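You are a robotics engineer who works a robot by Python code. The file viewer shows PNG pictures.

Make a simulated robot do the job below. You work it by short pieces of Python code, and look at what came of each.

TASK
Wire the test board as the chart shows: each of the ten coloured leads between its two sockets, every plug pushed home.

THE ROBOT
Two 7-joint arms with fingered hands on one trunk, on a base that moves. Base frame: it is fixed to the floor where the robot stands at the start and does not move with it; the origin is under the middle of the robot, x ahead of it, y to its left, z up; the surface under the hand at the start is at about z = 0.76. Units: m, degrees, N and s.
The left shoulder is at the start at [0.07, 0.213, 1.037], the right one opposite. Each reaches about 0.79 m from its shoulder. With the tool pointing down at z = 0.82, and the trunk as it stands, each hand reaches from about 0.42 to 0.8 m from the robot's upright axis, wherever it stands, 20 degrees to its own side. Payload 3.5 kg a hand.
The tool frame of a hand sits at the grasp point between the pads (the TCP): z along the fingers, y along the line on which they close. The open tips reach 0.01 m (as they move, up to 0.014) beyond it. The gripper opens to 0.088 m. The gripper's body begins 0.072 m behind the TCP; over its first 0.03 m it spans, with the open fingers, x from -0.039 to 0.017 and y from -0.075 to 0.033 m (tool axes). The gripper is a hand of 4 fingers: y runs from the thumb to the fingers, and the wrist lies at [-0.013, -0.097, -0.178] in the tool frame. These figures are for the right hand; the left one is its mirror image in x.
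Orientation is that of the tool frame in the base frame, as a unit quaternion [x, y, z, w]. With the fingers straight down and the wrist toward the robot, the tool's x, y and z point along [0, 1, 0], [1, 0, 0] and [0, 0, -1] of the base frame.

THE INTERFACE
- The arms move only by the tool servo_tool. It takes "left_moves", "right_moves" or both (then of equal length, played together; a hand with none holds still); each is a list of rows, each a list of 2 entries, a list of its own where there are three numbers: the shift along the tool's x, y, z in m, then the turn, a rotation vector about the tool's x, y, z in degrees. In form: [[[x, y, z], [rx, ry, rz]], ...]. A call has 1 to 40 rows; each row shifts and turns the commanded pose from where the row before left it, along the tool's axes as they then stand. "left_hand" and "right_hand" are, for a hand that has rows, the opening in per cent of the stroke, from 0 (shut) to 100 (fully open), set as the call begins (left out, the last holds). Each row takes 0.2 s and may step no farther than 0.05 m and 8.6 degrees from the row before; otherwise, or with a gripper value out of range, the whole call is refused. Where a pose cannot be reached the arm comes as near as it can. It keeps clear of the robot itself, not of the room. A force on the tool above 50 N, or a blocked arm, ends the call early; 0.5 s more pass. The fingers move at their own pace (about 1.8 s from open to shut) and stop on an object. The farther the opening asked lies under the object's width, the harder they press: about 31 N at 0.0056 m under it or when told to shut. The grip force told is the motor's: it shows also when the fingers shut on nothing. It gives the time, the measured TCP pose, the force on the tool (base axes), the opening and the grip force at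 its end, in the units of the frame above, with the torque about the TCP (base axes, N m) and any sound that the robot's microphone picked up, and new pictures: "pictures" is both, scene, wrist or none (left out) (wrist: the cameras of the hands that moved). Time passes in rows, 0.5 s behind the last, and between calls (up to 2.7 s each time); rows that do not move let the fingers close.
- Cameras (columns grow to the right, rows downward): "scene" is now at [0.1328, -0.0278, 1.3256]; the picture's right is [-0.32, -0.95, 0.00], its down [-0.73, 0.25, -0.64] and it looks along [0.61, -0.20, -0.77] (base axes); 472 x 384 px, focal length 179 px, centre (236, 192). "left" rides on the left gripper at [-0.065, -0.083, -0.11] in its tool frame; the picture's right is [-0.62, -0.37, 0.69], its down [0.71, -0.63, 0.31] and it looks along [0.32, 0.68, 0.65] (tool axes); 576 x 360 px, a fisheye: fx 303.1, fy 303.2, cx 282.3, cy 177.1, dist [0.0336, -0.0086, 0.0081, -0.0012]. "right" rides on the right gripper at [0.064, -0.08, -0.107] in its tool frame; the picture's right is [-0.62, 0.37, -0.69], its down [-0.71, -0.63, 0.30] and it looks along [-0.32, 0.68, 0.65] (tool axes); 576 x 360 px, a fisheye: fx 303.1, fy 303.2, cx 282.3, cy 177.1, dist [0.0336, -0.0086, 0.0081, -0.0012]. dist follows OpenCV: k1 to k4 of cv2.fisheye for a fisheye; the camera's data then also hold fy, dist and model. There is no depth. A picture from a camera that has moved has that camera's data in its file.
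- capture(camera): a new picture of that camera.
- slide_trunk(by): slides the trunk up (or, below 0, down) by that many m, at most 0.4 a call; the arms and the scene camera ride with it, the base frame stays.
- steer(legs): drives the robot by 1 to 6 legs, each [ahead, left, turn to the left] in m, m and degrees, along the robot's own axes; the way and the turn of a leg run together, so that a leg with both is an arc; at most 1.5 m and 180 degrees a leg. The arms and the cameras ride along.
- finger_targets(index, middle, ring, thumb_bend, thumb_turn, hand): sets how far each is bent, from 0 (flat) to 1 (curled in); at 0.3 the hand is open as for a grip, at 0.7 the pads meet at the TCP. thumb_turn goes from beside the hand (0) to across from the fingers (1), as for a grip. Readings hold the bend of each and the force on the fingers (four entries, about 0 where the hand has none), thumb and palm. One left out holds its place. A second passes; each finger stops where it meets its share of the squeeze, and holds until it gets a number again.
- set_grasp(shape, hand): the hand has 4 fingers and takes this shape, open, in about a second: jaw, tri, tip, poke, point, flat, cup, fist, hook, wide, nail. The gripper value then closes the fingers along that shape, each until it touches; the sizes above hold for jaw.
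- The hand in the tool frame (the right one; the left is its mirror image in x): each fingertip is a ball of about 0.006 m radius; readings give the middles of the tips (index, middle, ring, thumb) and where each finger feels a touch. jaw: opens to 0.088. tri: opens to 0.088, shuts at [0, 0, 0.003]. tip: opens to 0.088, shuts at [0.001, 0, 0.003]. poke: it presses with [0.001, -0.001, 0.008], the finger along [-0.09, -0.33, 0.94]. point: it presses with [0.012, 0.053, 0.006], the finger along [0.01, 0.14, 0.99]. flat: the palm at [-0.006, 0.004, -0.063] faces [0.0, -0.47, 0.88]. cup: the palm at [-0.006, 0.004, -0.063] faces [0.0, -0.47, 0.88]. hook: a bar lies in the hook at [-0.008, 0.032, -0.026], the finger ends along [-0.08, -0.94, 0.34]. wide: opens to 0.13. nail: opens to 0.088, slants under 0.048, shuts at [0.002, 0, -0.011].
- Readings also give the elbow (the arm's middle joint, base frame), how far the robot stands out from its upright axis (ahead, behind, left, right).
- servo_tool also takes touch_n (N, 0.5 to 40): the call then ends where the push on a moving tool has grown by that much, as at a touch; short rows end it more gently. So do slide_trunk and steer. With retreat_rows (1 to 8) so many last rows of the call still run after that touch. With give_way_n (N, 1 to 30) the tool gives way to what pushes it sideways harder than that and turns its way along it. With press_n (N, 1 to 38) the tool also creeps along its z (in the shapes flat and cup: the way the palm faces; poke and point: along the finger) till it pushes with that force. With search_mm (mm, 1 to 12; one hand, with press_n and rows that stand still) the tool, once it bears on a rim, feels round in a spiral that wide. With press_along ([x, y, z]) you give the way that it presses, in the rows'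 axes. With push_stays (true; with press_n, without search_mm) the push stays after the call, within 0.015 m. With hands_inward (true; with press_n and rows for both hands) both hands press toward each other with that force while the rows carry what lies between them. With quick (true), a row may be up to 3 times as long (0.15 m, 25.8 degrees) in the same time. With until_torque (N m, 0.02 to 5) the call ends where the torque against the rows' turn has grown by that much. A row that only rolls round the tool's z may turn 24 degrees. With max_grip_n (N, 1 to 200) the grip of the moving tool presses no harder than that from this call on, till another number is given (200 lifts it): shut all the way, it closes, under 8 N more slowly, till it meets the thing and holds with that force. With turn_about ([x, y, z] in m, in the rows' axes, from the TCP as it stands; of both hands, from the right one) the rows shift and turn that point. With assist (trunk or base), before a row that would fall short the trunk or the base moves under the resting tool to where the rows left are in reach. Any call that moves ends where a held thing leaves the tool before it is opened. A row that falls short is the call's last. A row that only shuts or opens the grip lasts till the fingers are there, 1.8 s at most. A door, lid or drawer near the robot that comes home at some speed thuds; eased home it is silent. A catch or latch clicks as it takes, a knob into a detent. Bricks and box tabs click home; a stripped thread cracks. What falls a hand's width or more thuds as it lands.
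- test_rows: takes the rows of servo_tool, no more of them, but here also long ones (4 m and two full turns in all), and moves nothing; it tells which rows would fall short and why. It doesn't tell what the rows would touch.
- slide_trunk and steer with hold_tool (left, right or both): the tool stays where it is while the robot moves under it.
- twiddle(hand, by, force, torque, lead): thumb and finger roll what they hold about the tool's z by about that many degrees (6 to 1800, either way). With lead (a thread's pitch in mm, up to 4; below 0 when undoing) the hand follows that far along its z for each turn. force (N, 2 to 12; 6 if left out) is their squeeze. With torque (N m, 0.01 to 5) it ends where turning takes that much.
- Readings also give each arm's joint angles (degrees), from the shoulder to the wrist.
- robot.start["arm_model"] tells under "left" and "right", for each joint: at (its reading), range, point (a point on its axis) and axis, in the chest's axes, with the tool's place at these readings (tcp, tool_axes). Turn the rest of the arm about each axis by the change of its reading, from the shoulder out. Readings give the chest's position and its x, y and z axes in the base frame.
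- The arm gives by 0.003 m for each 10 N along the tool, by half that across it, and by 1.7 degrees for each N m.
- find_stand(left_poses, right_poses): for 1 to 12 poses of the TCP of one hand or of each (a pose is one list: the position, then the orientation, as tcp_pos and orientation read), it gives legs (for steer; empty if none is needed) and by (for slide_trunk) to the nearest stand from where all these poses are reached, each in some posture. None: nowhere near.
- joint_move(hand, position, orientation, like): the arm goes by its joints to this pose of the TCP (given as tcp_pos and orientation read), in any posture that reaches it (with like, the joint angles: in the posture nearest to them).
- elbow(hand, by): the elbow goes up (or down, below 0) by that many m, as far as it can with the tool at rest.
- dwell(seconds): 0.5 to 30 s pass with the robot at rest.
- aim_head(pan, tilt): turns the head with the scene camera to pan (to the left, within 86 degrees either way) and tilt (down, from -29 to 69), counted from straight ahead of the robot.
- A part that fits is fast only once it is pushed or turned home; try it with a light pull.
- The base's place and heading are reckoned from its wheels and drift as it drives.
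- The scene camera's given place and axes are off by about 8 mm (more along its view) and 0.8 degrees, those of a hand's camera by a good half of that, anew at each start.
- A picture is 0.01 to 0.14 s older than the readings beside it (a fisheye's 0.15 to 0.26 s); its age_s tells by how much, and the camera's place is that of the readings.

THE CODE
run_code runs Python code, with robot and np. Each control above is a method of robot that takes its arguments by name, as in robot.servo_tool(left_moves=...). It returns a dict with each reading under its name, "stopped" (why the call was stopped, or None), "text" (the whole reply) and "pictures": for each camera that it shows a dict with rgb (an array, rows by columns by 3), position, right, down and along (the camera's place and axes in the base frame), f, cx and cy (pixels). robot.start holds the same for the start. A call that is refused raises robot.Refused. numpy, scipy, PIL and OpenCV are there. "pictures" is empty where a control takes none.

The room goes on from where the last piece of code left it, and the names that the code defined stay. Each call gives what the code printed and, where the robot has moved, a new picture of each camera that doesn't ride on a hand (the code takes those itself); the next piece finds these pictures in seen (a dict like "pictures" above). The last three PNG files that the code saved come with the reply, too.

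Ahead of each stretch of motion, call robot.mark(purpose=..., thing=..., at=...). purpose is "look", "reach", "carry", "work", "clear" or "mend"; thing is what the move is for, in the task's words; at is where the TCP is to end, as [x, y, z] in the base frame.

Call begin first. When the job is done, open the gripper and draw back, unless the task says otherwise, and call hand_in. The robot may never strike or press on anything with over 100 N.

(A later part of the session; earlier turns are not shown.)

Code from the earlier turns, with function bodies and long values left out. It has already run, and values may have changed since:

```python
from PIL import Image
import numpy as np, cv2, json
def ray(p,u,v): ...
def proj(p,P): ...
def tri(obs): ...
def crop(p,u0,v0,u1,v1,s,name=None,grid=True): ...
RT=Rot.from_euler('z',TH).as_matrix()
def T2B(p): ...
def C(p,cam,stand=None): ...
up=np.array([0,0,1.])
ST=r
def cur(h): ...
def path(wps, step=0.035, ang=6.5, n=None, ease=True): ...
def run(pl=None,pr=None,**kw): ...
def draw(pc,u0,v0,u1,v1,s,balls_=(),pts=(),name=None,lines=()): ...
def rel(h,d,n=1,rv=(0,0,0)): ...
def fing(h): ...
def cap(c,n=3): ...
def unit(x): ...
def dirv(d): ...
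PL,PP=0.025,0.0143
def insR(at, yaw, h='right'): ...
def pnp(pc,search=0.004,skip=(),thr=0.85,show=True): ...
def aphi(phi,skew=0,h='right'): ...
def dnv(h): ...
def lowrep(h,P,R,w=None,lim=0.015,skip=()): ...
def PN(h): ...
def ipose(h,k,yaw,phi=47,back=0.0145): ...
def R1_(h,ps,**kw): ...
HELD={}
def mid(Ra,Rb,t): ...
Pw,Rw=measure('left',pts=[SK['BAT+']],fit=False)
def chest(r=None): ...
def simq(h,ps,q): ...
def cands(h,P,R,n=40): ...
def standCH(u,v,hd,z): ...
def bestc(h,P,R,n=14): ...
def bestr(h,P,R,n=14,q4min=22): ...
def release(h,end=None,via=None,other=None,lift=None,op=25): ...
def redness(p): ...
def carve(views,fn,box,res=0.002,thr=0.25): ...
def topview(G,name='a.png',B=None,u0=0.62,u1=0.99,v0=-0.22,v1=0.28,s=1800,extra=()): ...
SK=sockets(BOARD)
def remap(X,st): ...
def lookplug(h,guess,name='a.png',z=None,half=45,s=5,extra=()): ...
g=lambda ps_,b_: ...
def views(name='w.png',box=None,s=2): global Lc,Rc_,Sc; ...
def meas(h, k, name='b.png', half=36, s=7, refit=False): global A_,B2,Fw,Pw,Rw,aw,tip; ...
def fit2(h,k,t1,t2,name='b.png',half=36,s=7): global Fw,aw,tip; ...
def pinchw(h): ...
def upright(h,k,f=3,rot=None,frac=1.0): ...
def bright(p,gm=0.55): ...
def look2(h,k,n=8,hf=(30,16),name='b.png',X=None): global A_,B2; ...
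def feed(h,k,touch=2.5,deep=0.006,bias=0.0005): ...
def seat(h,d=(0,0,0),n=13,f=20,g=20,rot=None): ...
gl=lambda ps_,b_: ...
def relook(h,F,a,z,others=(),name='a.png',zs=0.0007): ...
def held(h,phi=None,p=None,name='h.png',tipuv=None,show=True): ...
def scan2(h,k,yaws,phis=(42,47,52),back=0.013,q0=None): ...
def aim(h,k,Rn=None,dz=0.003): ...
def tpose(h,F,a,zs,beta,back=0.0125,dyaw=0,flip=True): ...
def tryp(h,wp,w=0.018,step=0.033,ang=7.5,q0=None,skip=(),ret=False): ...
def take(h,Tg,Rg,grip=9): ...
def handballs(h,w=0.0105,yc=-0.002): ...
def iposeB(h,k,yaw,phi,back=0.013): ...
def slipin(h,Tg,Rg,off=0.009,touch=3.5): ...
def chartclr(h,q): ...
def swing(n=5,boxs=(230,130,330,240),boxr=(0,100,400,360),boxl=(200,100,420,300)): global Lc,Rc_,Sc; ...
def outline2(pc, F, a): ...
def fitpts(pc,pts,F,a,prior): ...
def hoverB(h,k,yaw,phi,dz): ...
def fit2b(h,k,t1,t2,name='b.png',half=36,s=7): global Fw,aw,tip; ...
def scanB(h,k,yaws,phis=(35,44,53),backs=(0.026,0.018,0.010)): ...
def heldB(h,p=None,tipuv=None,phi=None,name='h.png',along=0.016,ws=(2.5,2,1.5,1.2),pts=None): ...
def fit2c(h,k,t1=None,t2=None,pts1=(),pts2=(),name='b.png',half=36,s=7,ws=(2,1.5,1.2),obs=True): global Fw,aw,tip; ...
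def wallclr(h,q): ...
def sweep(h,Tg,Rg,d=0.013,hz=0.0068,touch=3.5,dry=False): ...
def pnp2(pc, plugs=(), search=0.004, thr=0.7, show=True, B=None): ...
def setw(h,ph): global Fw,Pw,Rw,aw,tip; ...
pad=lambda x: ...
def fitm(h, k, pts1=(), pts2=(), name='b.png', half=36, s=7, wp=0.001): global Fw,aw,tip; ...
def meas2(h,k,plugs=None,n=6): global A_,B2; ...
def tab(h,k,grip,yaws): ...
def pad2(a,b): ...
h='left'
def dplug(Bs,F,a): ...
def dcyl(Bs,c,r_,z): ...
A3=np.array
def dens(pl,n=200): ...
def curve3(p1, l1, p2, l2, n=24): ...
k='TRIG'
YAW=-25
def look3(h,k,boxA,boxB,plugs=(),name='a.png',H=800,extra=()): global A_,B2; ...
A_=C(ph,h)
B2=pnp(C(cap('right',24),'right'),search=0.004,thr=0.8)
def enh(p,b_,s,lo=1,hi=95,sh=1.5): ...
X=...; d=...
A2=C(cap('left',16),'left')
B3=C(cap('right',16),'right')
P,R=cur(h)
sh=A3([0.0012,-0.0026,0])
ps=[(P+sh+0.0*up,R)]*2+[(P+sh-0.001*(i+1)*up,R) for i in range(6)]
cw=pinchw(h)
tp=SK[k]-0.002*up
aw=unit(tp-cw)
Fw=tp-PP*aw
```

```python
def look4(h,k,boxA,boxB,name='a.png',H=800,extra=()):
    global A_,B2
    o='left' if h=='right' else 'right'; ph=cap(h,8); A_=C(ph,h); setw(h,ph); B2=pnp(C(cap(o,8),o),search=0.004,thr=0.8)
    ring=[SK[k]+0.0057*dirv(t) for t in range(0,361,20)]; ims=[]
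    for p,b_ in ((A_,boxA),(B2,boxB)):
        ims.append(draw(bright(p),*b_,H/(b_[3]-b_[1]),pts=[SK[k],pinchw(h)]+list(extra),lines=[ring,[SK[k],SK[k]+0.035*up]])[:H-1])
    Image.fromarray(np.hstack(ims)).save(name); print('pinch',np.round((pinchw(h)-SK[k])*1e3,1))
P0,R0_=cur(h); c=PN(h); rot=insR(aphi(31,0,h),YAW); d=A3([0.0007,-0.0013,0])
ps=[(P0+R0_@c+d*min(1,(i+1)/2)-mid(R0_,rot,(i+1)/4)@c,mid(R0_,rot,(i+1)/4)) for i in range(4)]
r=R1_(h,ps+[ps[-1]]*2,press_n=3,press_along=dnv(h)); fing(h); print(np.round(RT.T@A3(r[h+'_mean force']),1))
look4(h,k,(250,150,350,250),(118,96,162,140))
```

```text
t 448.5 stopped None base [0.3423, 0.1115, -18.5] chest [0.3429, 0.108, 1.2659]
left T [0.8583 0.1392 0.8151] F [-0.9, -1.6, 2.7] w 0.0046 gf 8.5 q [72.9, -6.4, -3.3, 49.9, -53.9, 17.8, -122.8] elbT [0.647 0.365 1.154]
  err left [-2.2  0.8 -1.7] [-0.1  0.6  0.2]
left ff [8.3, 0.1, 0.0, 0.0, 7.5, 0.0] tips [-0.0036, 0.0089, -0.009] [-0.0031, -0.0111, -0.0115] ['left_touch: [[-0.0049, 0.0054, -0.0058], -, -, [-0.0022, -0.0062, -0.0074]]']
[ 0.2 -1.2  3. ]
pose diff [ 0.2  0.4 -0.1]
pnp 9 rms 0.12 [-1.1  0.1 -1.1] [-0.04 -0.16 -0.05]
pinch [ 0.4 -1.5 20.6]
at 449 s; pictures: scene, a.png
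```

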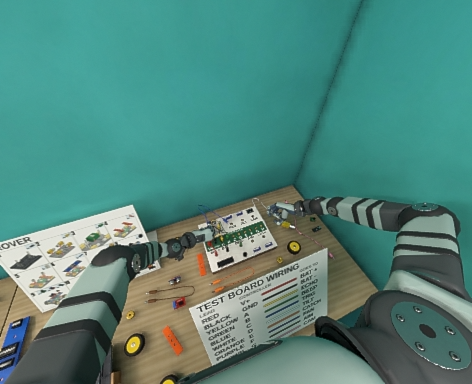

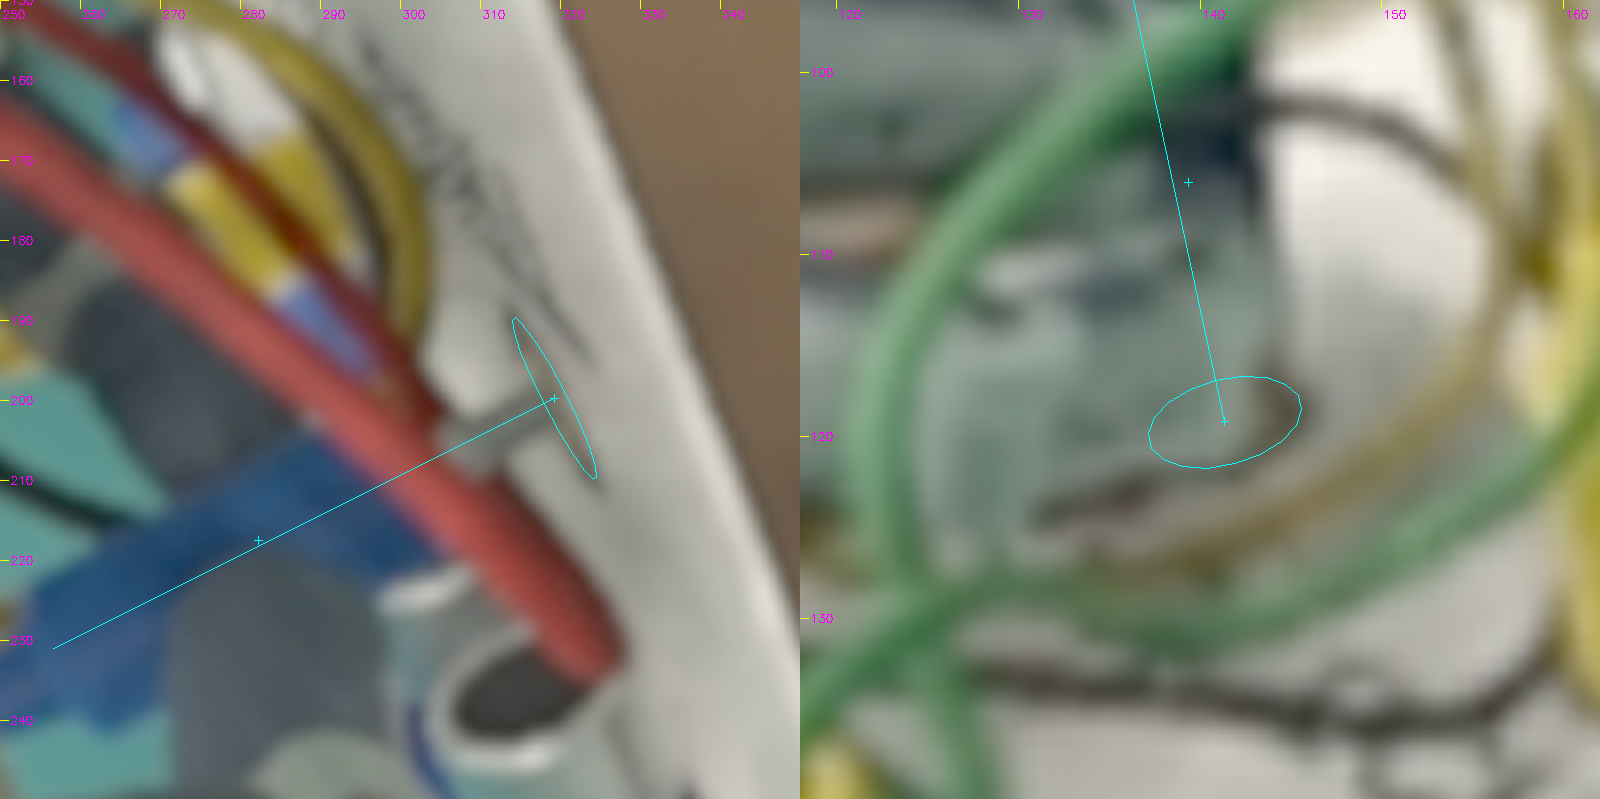

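```python
B3=pnp(C(cap('right',20),'right'),search=0.004,thr=0.8); A2=C(cap('left',16),'left')
x=B3['rgb'].astype(float); rr=dict(B3); rr['rgb']=np.repeat(np.clip(128+(x[...,0]-x[...,1])*5,0,255)[...,None],3,2).astype(np.uint8)
Image.fromarray(np.hstack([enh(B3,(105,100,160,135),14,sh=1),crop(rr,105,100,160,135,14)])).save('a.png')
for L_ in ((308,205),(300,196),(290,184),(280,173)):
    d=ray(A_,*L_); o=A_['position']; t='';
    for s in (0.140,0.144,0.148,0.152,0.156): X=o+s*d; t+=' %s->%s'%(np.round((X-SK[k])*1e3).astype(int),np.round(proj(B3,X),1))
    print(L_,t)
```

```text
pnp 9 rms 0.13 [-1.1  0.1 -1.1] [-0.05 -0.15 -0.05]
(308, 205)  [-6 10  7]->[132.  114.1] [-4  7  7]->[134.8 114.5] [-2  3  7]->[137.5 114.9] [0 0 6]->[140.3 115.3] [ 2 -3  6]->[143.1 115.7]
(300, 196)  [-11   8   9]->[130.1 115.5] [-9  4  8]->[132.8 116. ] [-7  1  8]->[135.5 116.4] [-5 -3  8]->[138.3 116.9] [-4 -6  7]->[141.1 117.3]
(290, 184)  [-17   5  10]->[127.3 117.6] [-15   1  10]->[130.  118.1] [-14  -3  10]->[132.7 118.6] [-12  -6  10]->[135.4 119.1] [-10 -10   9]->[138.1 119.6]
(280, 173)  [-23   2  12]->[124.4 119.4] [-22  -2  12]->[127.  119.9] [-20  -5  12]->[129.6 120.5] [-19  -9  12]->[132.2 121.1] [-17 -13  11]->[134.9 121.7]
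at 449 s; pictures: a.png
```

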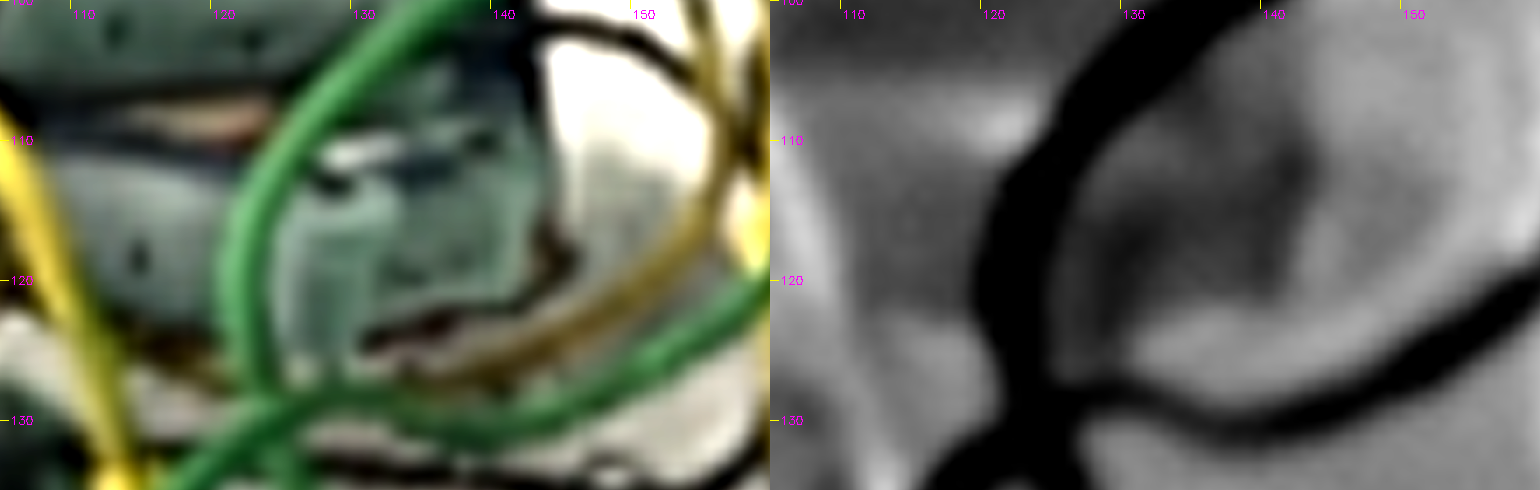

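```python
r=seat(h,d=(0,-0.0005,0),n=5,f=9,g=20)
look4(h,k,(250,160,350,260),(118,96,162,140))
```

```text
t 449.7 stopped None base [0.3423, 0.1115, -18.5] chest [0.3412, 0.1089, 1.2663]
left T [0.8601 0.1385 0.8141] F [1.2, -0.7, 9.8] w 0.004 gf 19.6 q [71.9, -6.3, -3.2, 48.0, -53.8, 17.4, -122.4] elbT [0.642 0.364 1.148]
  err left [ 1.7 -0.1 -1. ] [-0.2 -0.3  0.1]
left ff [19.1, 0.1, 0.1, 0.0, 18.0, 0.0] tips [-0.003, 0.0082, -0.0095] [-0.002, -0.01, -0.0106] ['left_touch: [[-0.0031, 0.0057, -0.0061], -, -, [-0.002, -0.0058, -0.0075]]']
[] moved mm [ 1.7 -0.6 -1. ] F (T) [ 1.3 -0.3  9.8]
pose diff [-0.6  0.6 -1. ]
pnp 9 rms 0.13 [-1.1  0.  -1.1] [-0.05 -0.14 -0.06]
pinch [ 1.7 -2.4 19.4]
at 450 s; pictures: scene, a.png
```

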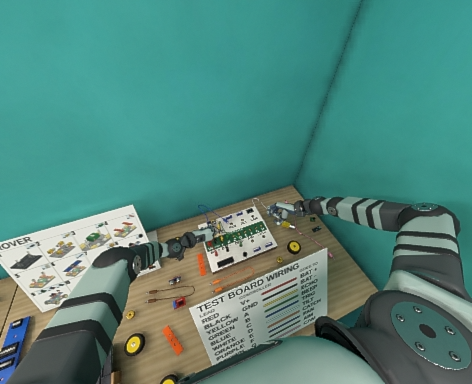

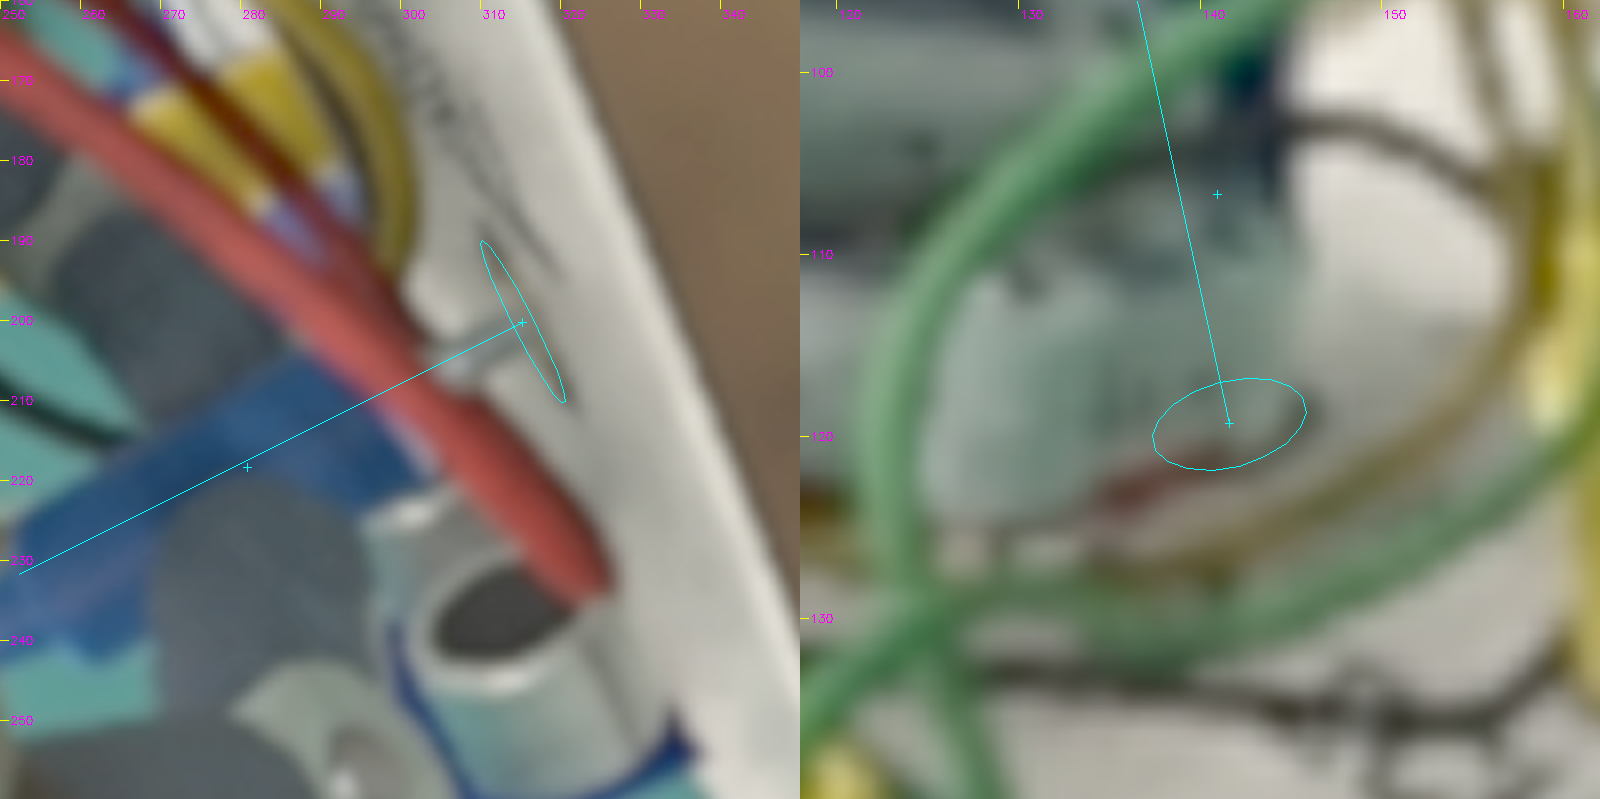

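```python
r=seat(h,d=(-0.0015,0.0013,0),n=12,f=23,g=30,rot=insR(aphi(35,0,h),YAW))
look4(h,k,(240,160,340,260),(118,96,162,140))
```

```text
t 452.3 stopped None base [0.3423, 0.1115, -18.5] chest [0.3391, 0.1098, 1.2662]
left T [0.8576 0.139  0.8064] F [-1.1, 2.1, 22.6] w 0.0036 gf 30.3 q [71.2, -6.5, -3.2, 45.3, -51.9, 13.9, -118.6] elbT [0.641 0.363 1.142]
  err left [-0.6 -0.9 -7. ] [-0.6 -0.5 -0. ]
left ff [32.1, 0.1, 0.1, 0.0, 31.0, 0.0] tips [-0.0029, 0.0095, -0.0102] [0.0009, -0.0091, -0.0123] ['left_touch: [[-0.0031, 0.0065, -0.0073], -, -, [-0.0014, -0.0061, -0.0082]]']
[] moved mm [-2.4  0.5 -7.7] F (T) [-1.6  1.7 22.6]
pose diff [ 0.2  0.  -0. ]
pnp 9 rms 0.13 [-1.6  0.1 -1.5] [-0.07 -0.14 -0.  ]
pinch [-0.4 -3.  14.5]
at 452 s; pictures: scene, a.png
```

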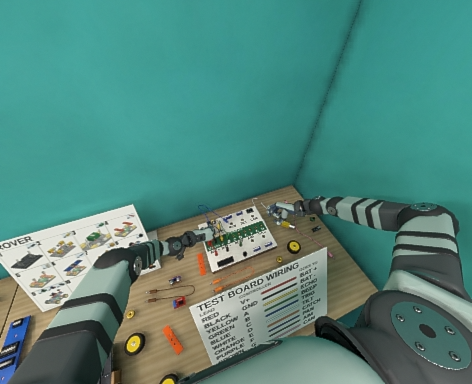

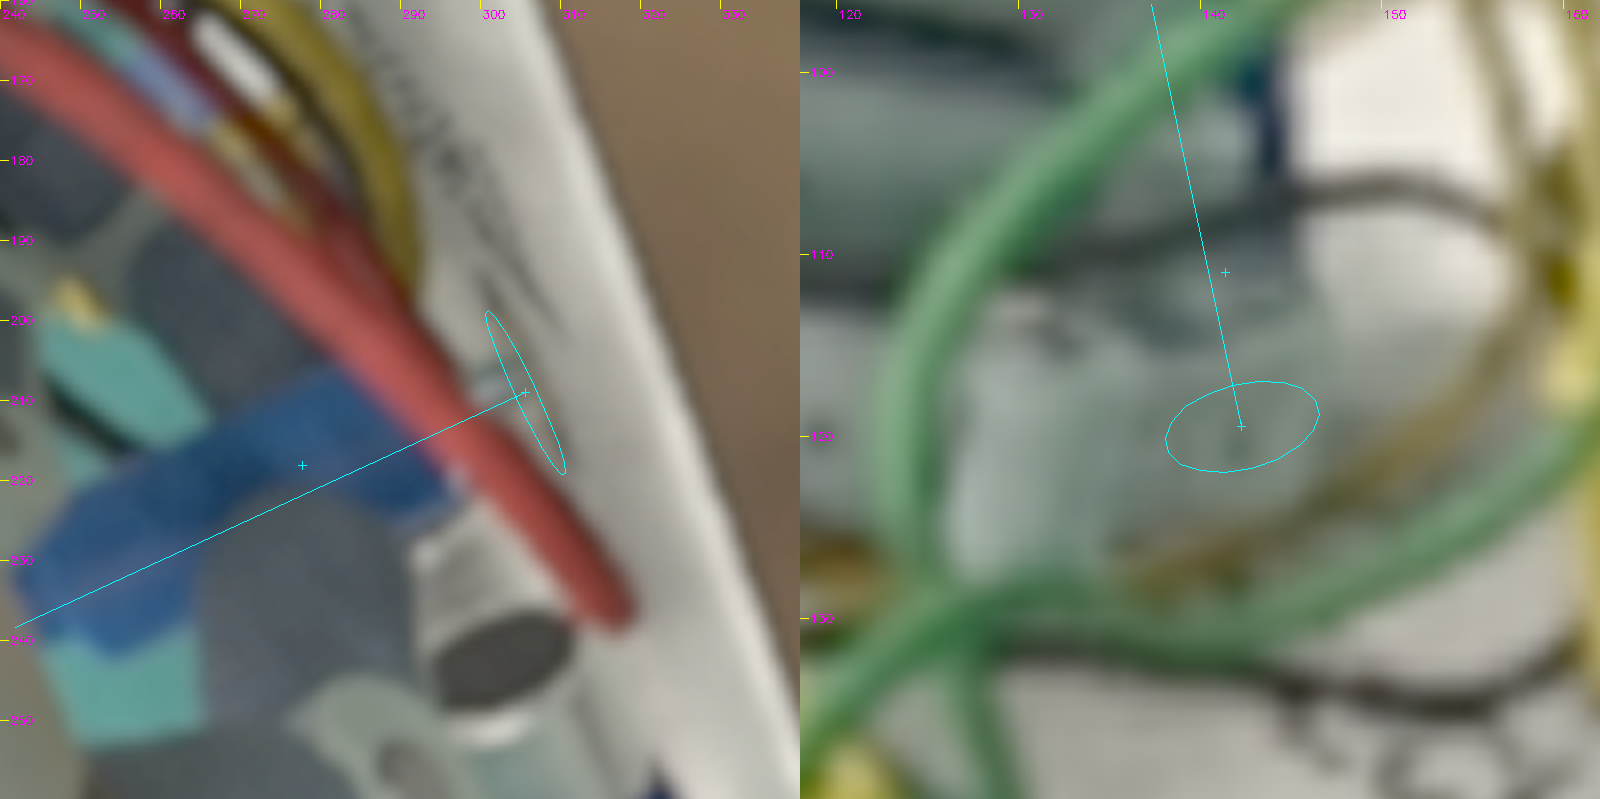

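```python
P,R=cur(h); Fv=RT.T@A3(ST[h+'_contact_force']); Tq=RT.T@A3(ST[h+'_torque']); print(Fv,Tq)
# line of action, at the height of the pinch
cw=pinchw(h); dz=cw[2]-P[2]; rx=(dz*Fv[0]-Tq[1])/Fv[2]; ry=(Tq[0]+dz*Fv[1])/Fv[2]; print('force acts at',np.round((P[:2]+[rx,ry]-SK[k][:2])*1e3,1))
print(lowrep(h,Pw,Rw,0.012,lim=0.01))
A2=C(cap('left',16),'left')
Image.fromarray(np.hstack([enh(A2,(260,180,330,250),11,sh=1,hi=99),enh(A2,(150,60,350,260),3.85,sh=0.5,hi=99)[:770]])).save('a.png')
```

```text
[-1.6332298   1.71830161 22.6       ] [-0.03818125  0.35304701 -0.01      ]
force acts at [-8.5 -8. ]
{'board': (0.007, 17), 'V+': (0.003, 9), 'GND': (0.006, 9)}
at 452 s; pictures: a.png
```

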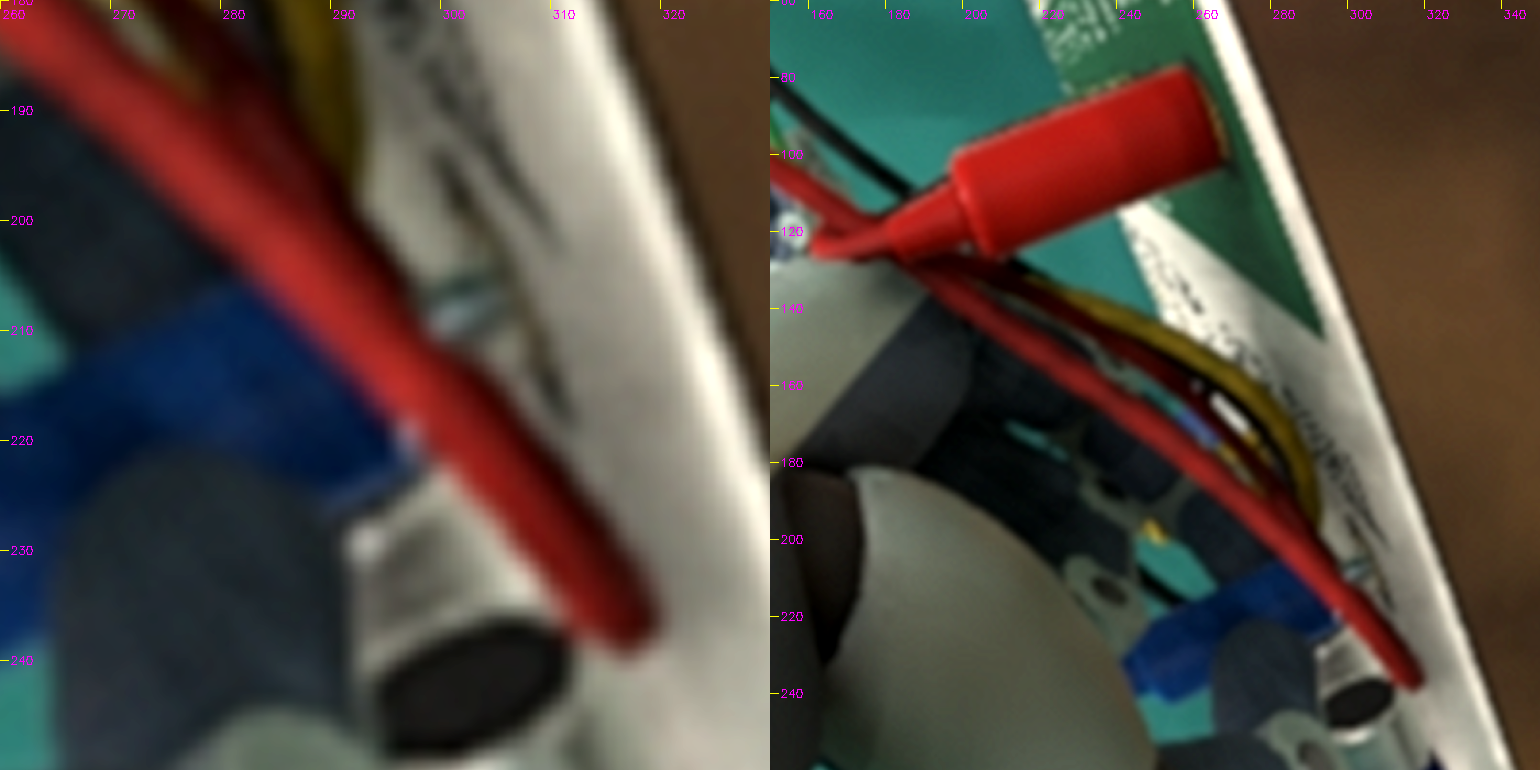

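```python
r=seat(h,d=(-0.001,0.002,0),n=11,f=25,g=32,rot=insR(aphi(42,0,h),YAW))
look4(h,k,(240,160,340,260),(118,96,162,140))
P,R=cur(h); Fv=RT.T@A3(ST[h+'_contact_force']); Tq=RT.T@A3(ST[h+'_torque']); cw=pinchw(h); dz=cw[2]-P[2]; rx=(dz*Fv[0]-Tq[1])/Fv[2]; ry=(Tq[0]+dz*Fv[1])/Fv[2]; print('force acts at',np.round((P[:2]+[rx,ry]-SK[k][:2])*1e3,1))
```

```text
t 454.7 stopped None base [0.3423, 0.1115, -18.5] chest [0.3395, 0.1089, 1.268]
left T [0.8583 0.1407 0.8023] F [-0.5, -2.9, 24.0] w 0.0035 gf 31.4 q [73.6, -7.4, -3.1, 45.7, -48.3, 7.5, -111.9] elbT [0.644 0.357 1.153]
  err left [ 2.2 -0.6 -2.8] [ 0.  -0.3 -0.4]
left ff [34.4, 0.1, 0.0, 0.1, 32.7, 0.0] tips [-0.002, 0.0091, -0.0092] [0.003, -0.0095, -0.0131] ['left_touch: [[-0.0024, 0.0062, -0.0069], -, -, [0.0014, -0.0049, -0.0088]]']
[] moved mm [ 0.6  1.7 -4.1] F (T) [ 0.3 -2.9 24. ]
pose diff [-0.5 -0.9  0.9]
pnp 10 rms 0.11 [-1.6  0.  -1.5] [-0.07 -0.14  0.01]
pinch [ 1.  -2.9 13.6]
force acts at [  3.3 -10.1]
at 455 s; pictures: scene, a.png
```

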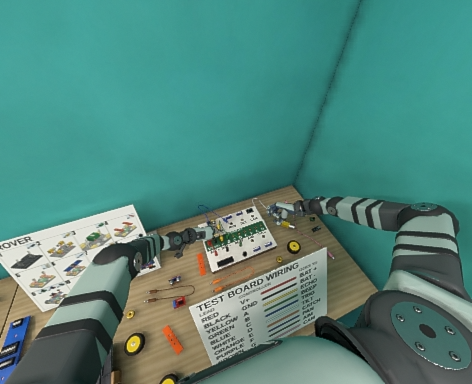

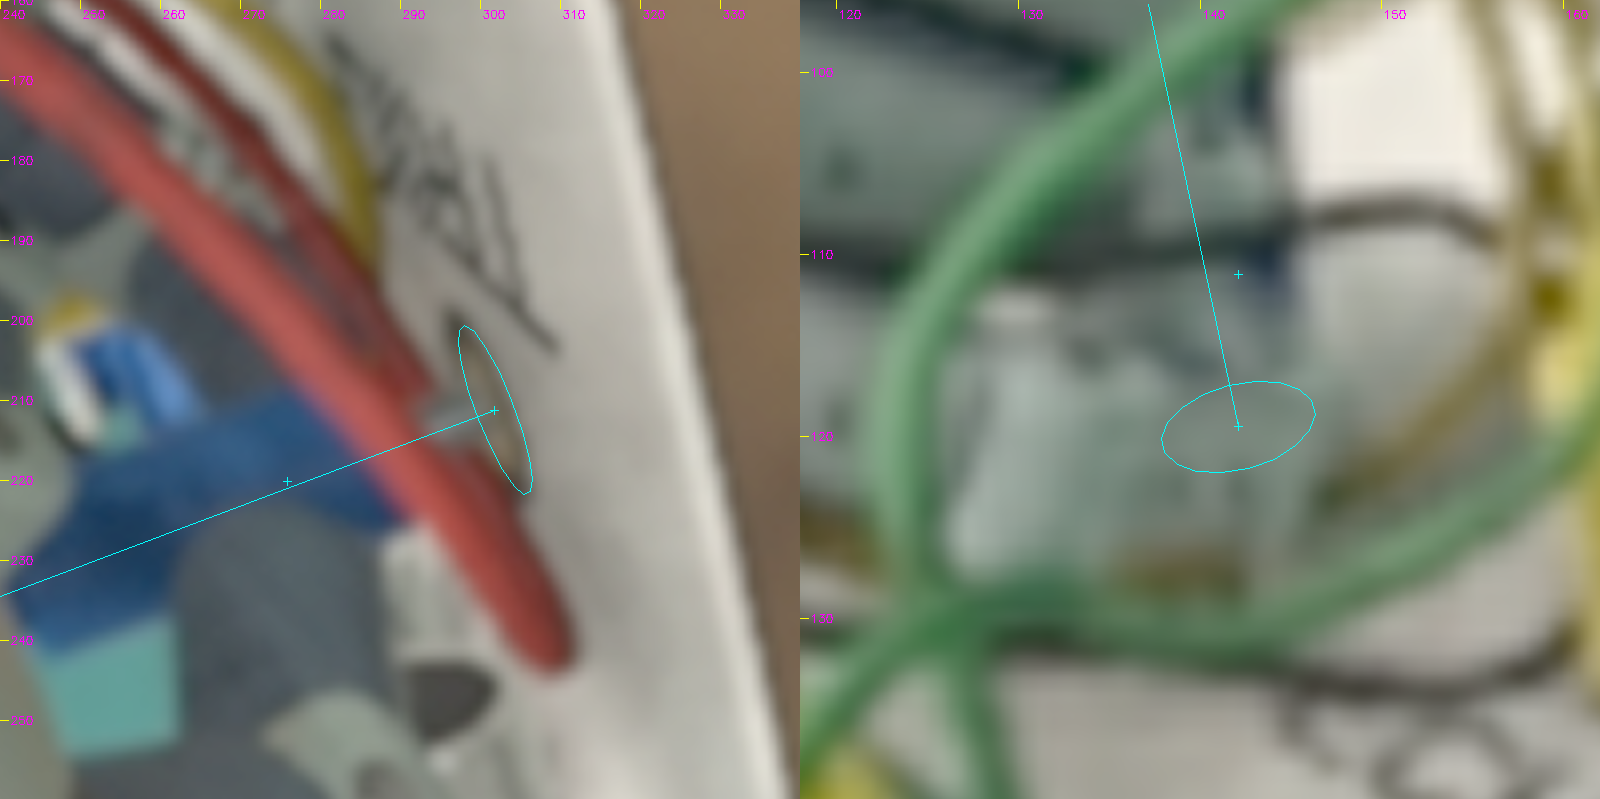

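```python
robot.mark(purpose='mend',thing='take the blue plug higher up to push it home',at=list(T2B(cur(h)[0]+0.011*up)))
f=ST[h+'_contact_force'][2]; r=R1_(h,rel(h,0.00042*f*up,2)); fing(h)
P,R=cur(h); Pn,Rn=ipose(h,k,YAW,40,0.0065+0.0185); Pn=Pn+A3([0.0003,-0.0005,0])
ps=[(P+0.0005*up,R),(P+0.001*up,R),(P+0.002*up,R)]+path([(P+0.002*up,R),(Pn,Rn)],n=3)+[(Pn,Rn)]
r=R1_(h,ps,**{h+'_hand':20}); fing(h)
look4(h,k,(240,160,340,260),(118,96,162,140))
```

```text
t 455.5 stopped None base [0.3424, 0.1114, -18.5] chest [0.3415, 0.1066, 1.2654]
left T [0.8572 0.1402 0.8038] F [0.9, -4.6, 5.8] w 0.0019 gf 30.8 q [75.4, -7.8, -3.5, 48.9, -48.3, 8.6, -112.4] elbT [0.65  0.356 1.165]
  err left [-1.1 -0.5 -8.6] [ 0.5  0.2 -0. ]
left ff [32.7, 0.1, 0.0, 0.0, 28.8, 0.0] tips [-0.002, 0.0091, -0.0092] [0.0015, -0.0092, -0.0116] ['left_touch: [[-0.0027, 0.0056, -0.0061], -, -, [0.0008, -0.005, -0.0087]]']
t 459.2 stopped None base [0.3423, 0.1114, -18.5] chest [0.3428, 0.1088, 1.2658]
left T [0.8563 0.1418 0.8123] F [1.0, 0.3, -0.3] w 0.0184 gf 0.0 q [76.9, -7.8, -3.9, 52.1, -49.8, 11.4, -114.4] elbT [0.652 0.358 1.17 ]
  err left [-2.2  2.7 -3.4] [ 0.2  0.6 -0.1]
left ff [0.0, 0.0, 0.0, 0.1, 0.0, 0.0] tips [-0.0013, 0.0157, -0.0093] [-0.0022, -0.0148, -0.0115] []
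pose diff [-1.   0.3 -0.5]
pnp 8 rms 0.09 [-0.5 -0.3 -0.2] [ 0.   -0.11 -0.01]
pinch [-3.3 -0.  21.3]
at 459 s; pictures: scene, a.png
```

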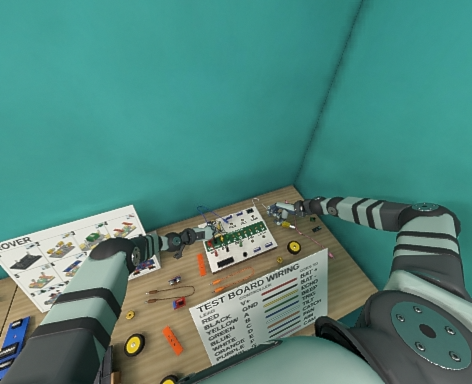

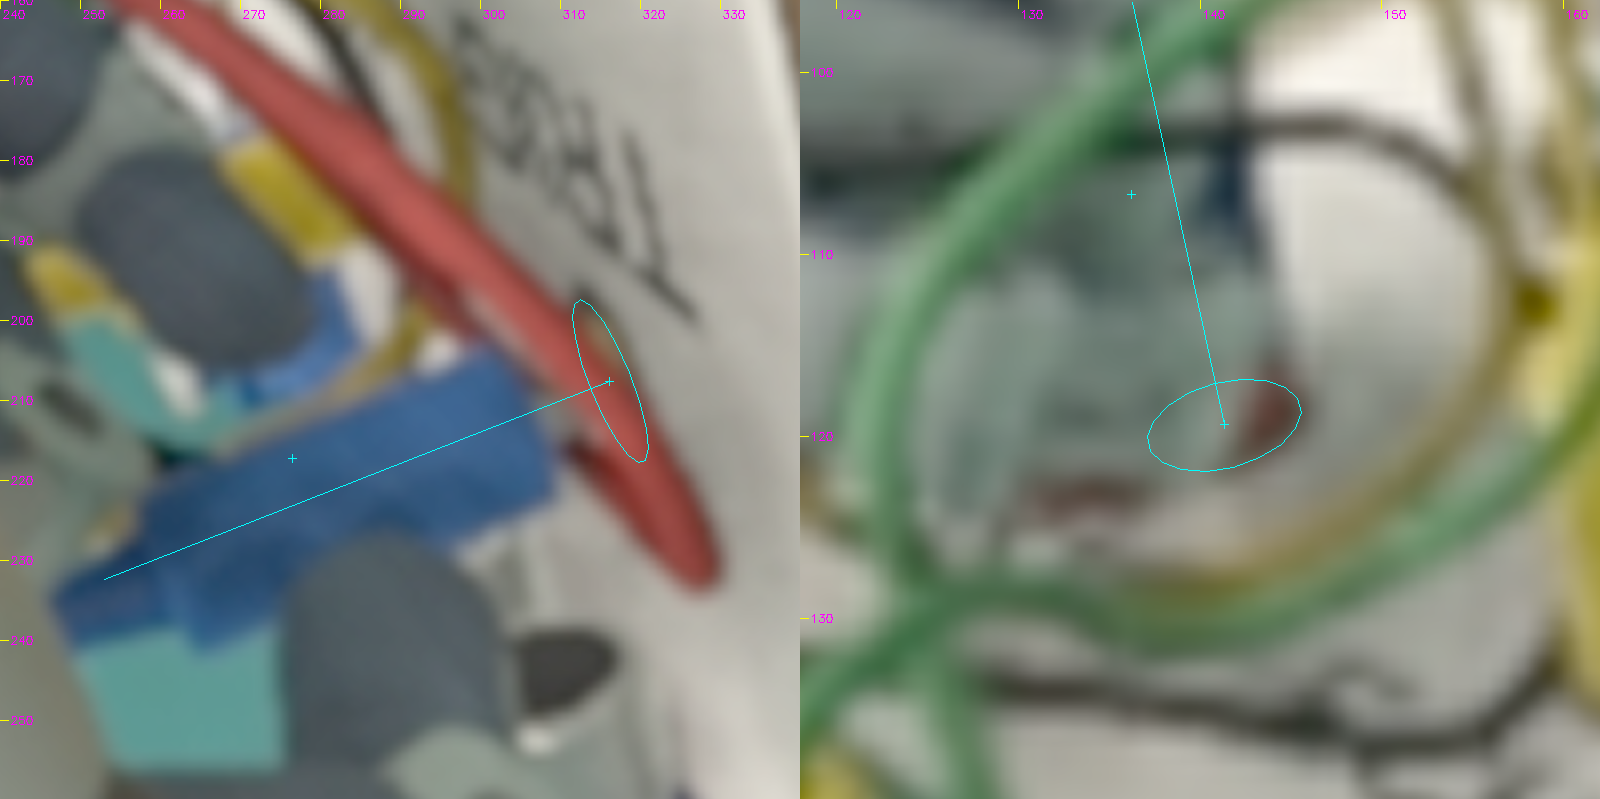

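```python
B3=pnp(C(cap('right',20),'right'),search=0.004,thr=0.8); A2=C(cap('left',16),'left')
x=B3['rgb'].astype(float); rr=dict(B3); rr['rgb']=np.repeat(np.clip(128+(x[...,0]-x[...,1])*5,0,255)[...,None],3,2).astype(np.uint8)
Image.fromarray(np.hstack([enh(B3,(120,105,155,135),18,sh=1),crop(rr,120,105,155,135,18),enh(A2,(280,185,340,245),9,sh=0.7,hi=99)])).save('a.png')
for L_ in ((322,229),(313,218),(305,209),(296,199),(286,188),(276,177)):
    d=ray(A_,*L_); o=A_['position']; t='';
    for s in (0.146,0.150,0.154,0.158,0.162,0.166): X=o+s*d; t+=' %s>%s'%(np.round((X-SK[k])*1e3).astype(int),np.round(proj(B3,X),1))
    print(L_,t)
```

```text
pnp 8 rms 0.09 [-0.5 -0.3 -0.2] [ 0.   -0.11 -0.01]
(322, 229)  [ 3 16  4]>[135.8 111.7] [ 5 12  3]>[138.5 112.3] [8 9 2]>[141.3 112.9] [10  6  1]>[144.1 113.5] [12  3  1]>[147.  114.1] [14 -1  0]>[149.8 114.7]
(313, 218)  [-2 12  6]>[134.  113.2] [0 9 5]>[136.8 113.9] [2 5 4]>[139.6 114.5] [4 2 4]>[142.4 115.2] [ 6 -2  3]>[145.2 115.9] [ 8 -5  2]>[148.  116.6]
(305, 209)  [-7  9  8]>[132.3 114.4] [-5  5  7]>[135.1 115.1] [-3  2  6]>[137.8 115.8] [-1 -1  6]>[140.6 116.5] [ 1 -5  5]>[143.4 117.2] [ 3 -8  4]>[146.2 117.9]
(296, 199)  [-12   6  10]>[130.2 115.6] [-10   2  10]>[132.9 116.4] [-8 -1  9]>[135.7 117.1] [-7 -5  8]>[138.4 117.9] [-5 -8  7]>[141.2 118.6] [ -3 -12   7]>[144.  119.4]
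(286, 188)  [-18   2  13]>[127.5 116.9] [-16  -1  12]>[130.2 117.7] [-14  -5  11]>[132.9 118.5] [-13  -8  11]>[135.7 119.3] [-11 -12  10]>[138.4 120.2] [-10 -16   9]>[141.2 121. ]
(276, 177)  [-24   0  15]>[124.5 118.2] [-22  -4  15]>[127.2 119.1] [-21  -8  14]>[129.9 119.9] [-19 -12  14]>[132.5 120.8] [-18 -15  13]>[135.3 121.7] [-17 -19  12]>[138.  122.5]
at 459 s; pictures: a.png
```

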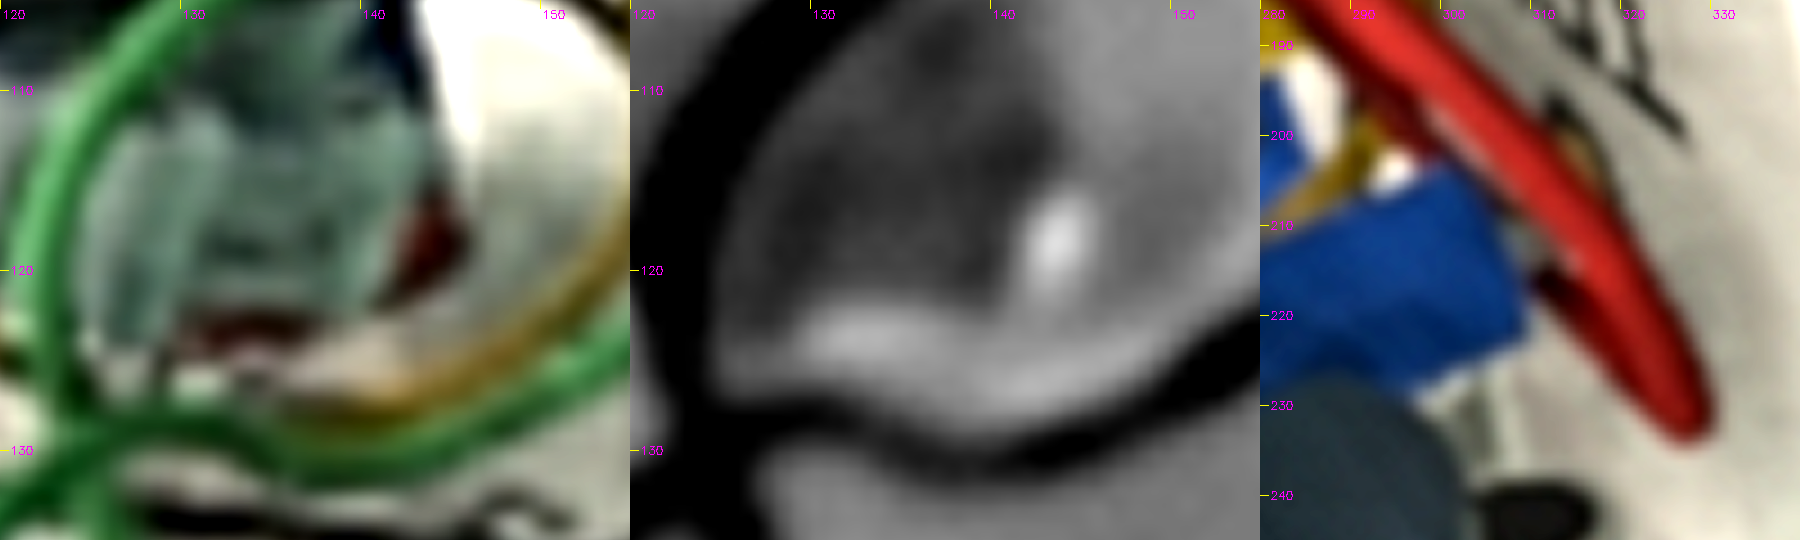

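```python
P,R=cur(h); Pn,Rn=ipose(h,k,YAW,38,0.0375); Pn=Pn+A3([0.002,-0.003,0])
ps=path([(P,R),(Pn,Rn)],n=4)+[(Pn,Rn)]
robot.mark(purpose='mend',thing='free the red cord from under the blue plug',at=list(T2B(Pn)))
r=R1_(h,ps); fing(h)
look4(h,k,(260,150,360,250),(118,96,162,140))
```

```text
t 460.3 stopped None base [0.3423, 0.1115, -18.5] chest [0.3429, 0.1088, 1.2658]
left T [0.8609 0.1372 0.8283] F [0.1, 1.4, -1.2] w 0.0182 gf 0.1 q [79.5, -8.6, -3.9, 55.8, -50.1, 14.7, -116.5] elbT [0.655 0.355 1.185]
  err left [ 0.5  0.6 -0.2] [ 0.3 -0.4  0.3]
left ff [0.0, 0.1, 0.0, 0.0, 0.1, 0.0] tips [-0.0013, 0.0157, -0.0093] [-0.0022, -0.0148, -0.0115] []
pose diff [-0.6  0.4 -0.5]
pnp 8 rms 0.09 [-0.5 -0.2 -0.3] [ 0.   -0.1  -0.02]
pinch [ 1.4 -4.5 36.9]
at 460 s; pictures: scene, a.png
```

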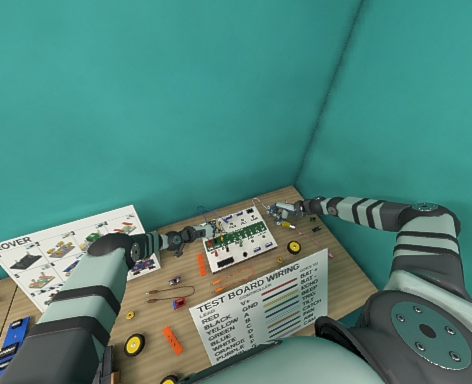

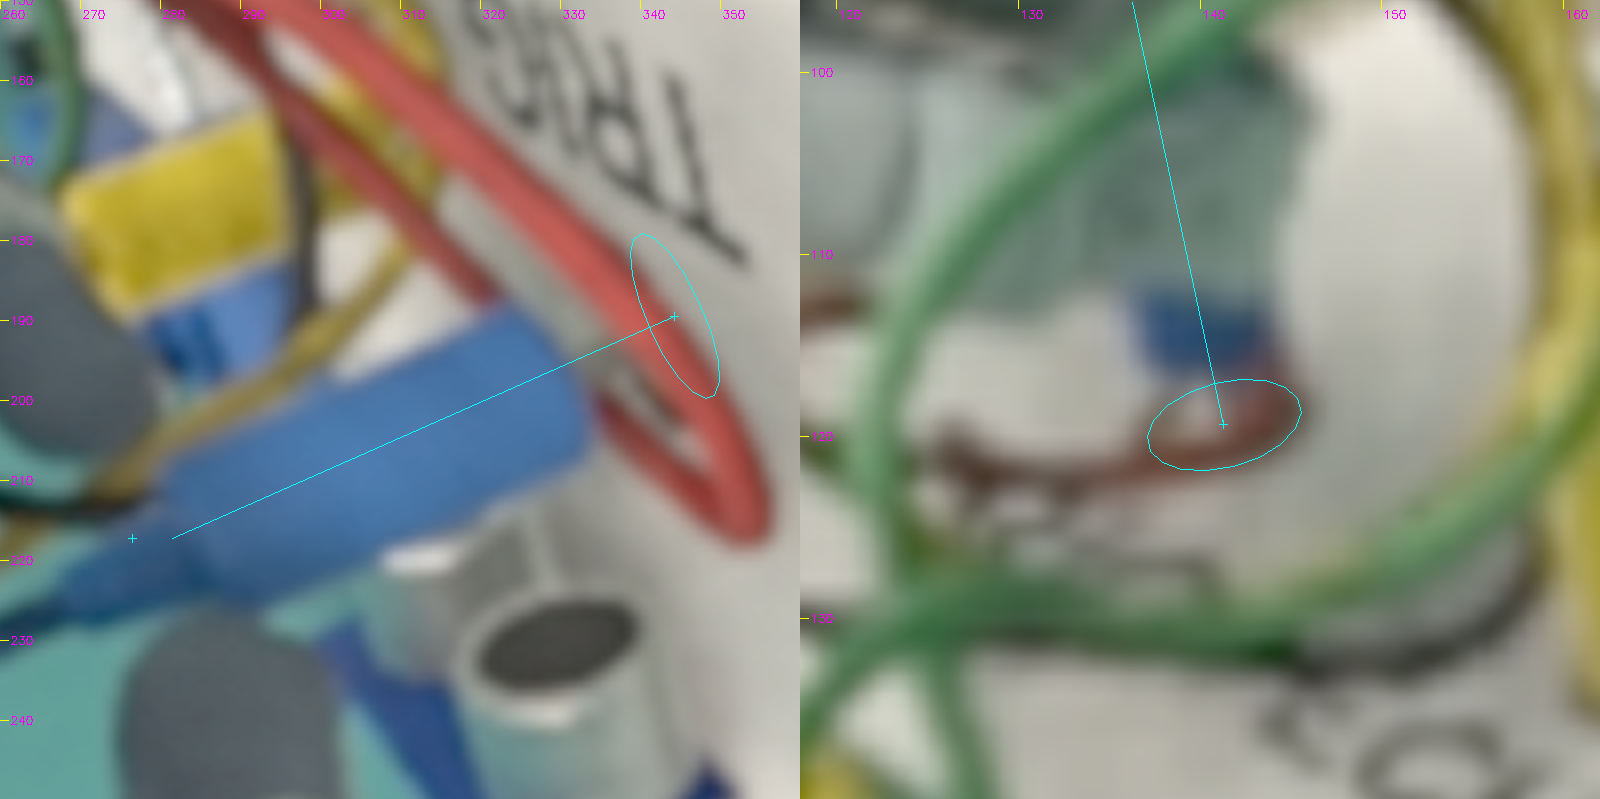

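```python
B3=pnp(C(cap('right',20),'right'),search=0.004,thr=0.8); A2=C(cap('left',16),'left')
Image.fromarray(np.hstack([enh(B3,(70,70,170,160),9,sh=1),enh(A2,(190,50,380,230),4.5,sh=0.7,hi=99)])).save('a.png')
X,d=curve3(A_,[(353,215),(345,211),(336,203),(322,189),(310,177),(297,163),(283,150)],B3,[(143.8,114),(144.3,117),(143,119.5),(139,121),(132,122.2),(126,121),(120,119)],12)
print([tuple(round(float(y),1) for y in (x-SK['TRIG'])*1e3) for x in X],np.round(d*1e3,1))
print(np.round((tri([(A_,329,197.5),(B3,140.3,114.5)])[0]-SK[k])*1e3,1))
```

```text
pnp 8 rms 0.09 [-0.5 -0.2 -0.3] [ 0.   -0.1  -0.02]
[(7.1, 2.0, 4.5), (5.1, -0.8, 6.0), (3.1, -4.2, 7.1), (1.0, -7.7, 7.9), (-1.4, -11.1, 8.9), (-3.9, -14.2, 9.9), (-6.7, -16.9, 11.1), (-9.8, -19.1, 12.4), (-13.5, -19.9, 13.8), (-16.9, -21.0, 15.5), (-20.5, -21.8, 17.2), (-24.5, -22.6, 19.3)] [1.5 0.4 0.  0.  0.  0.1 0.2 0.  0.1 0.1 0.1 0.1]
[ 0.3 -0.4  8.4]
at 460 s; pictures: a.png
```

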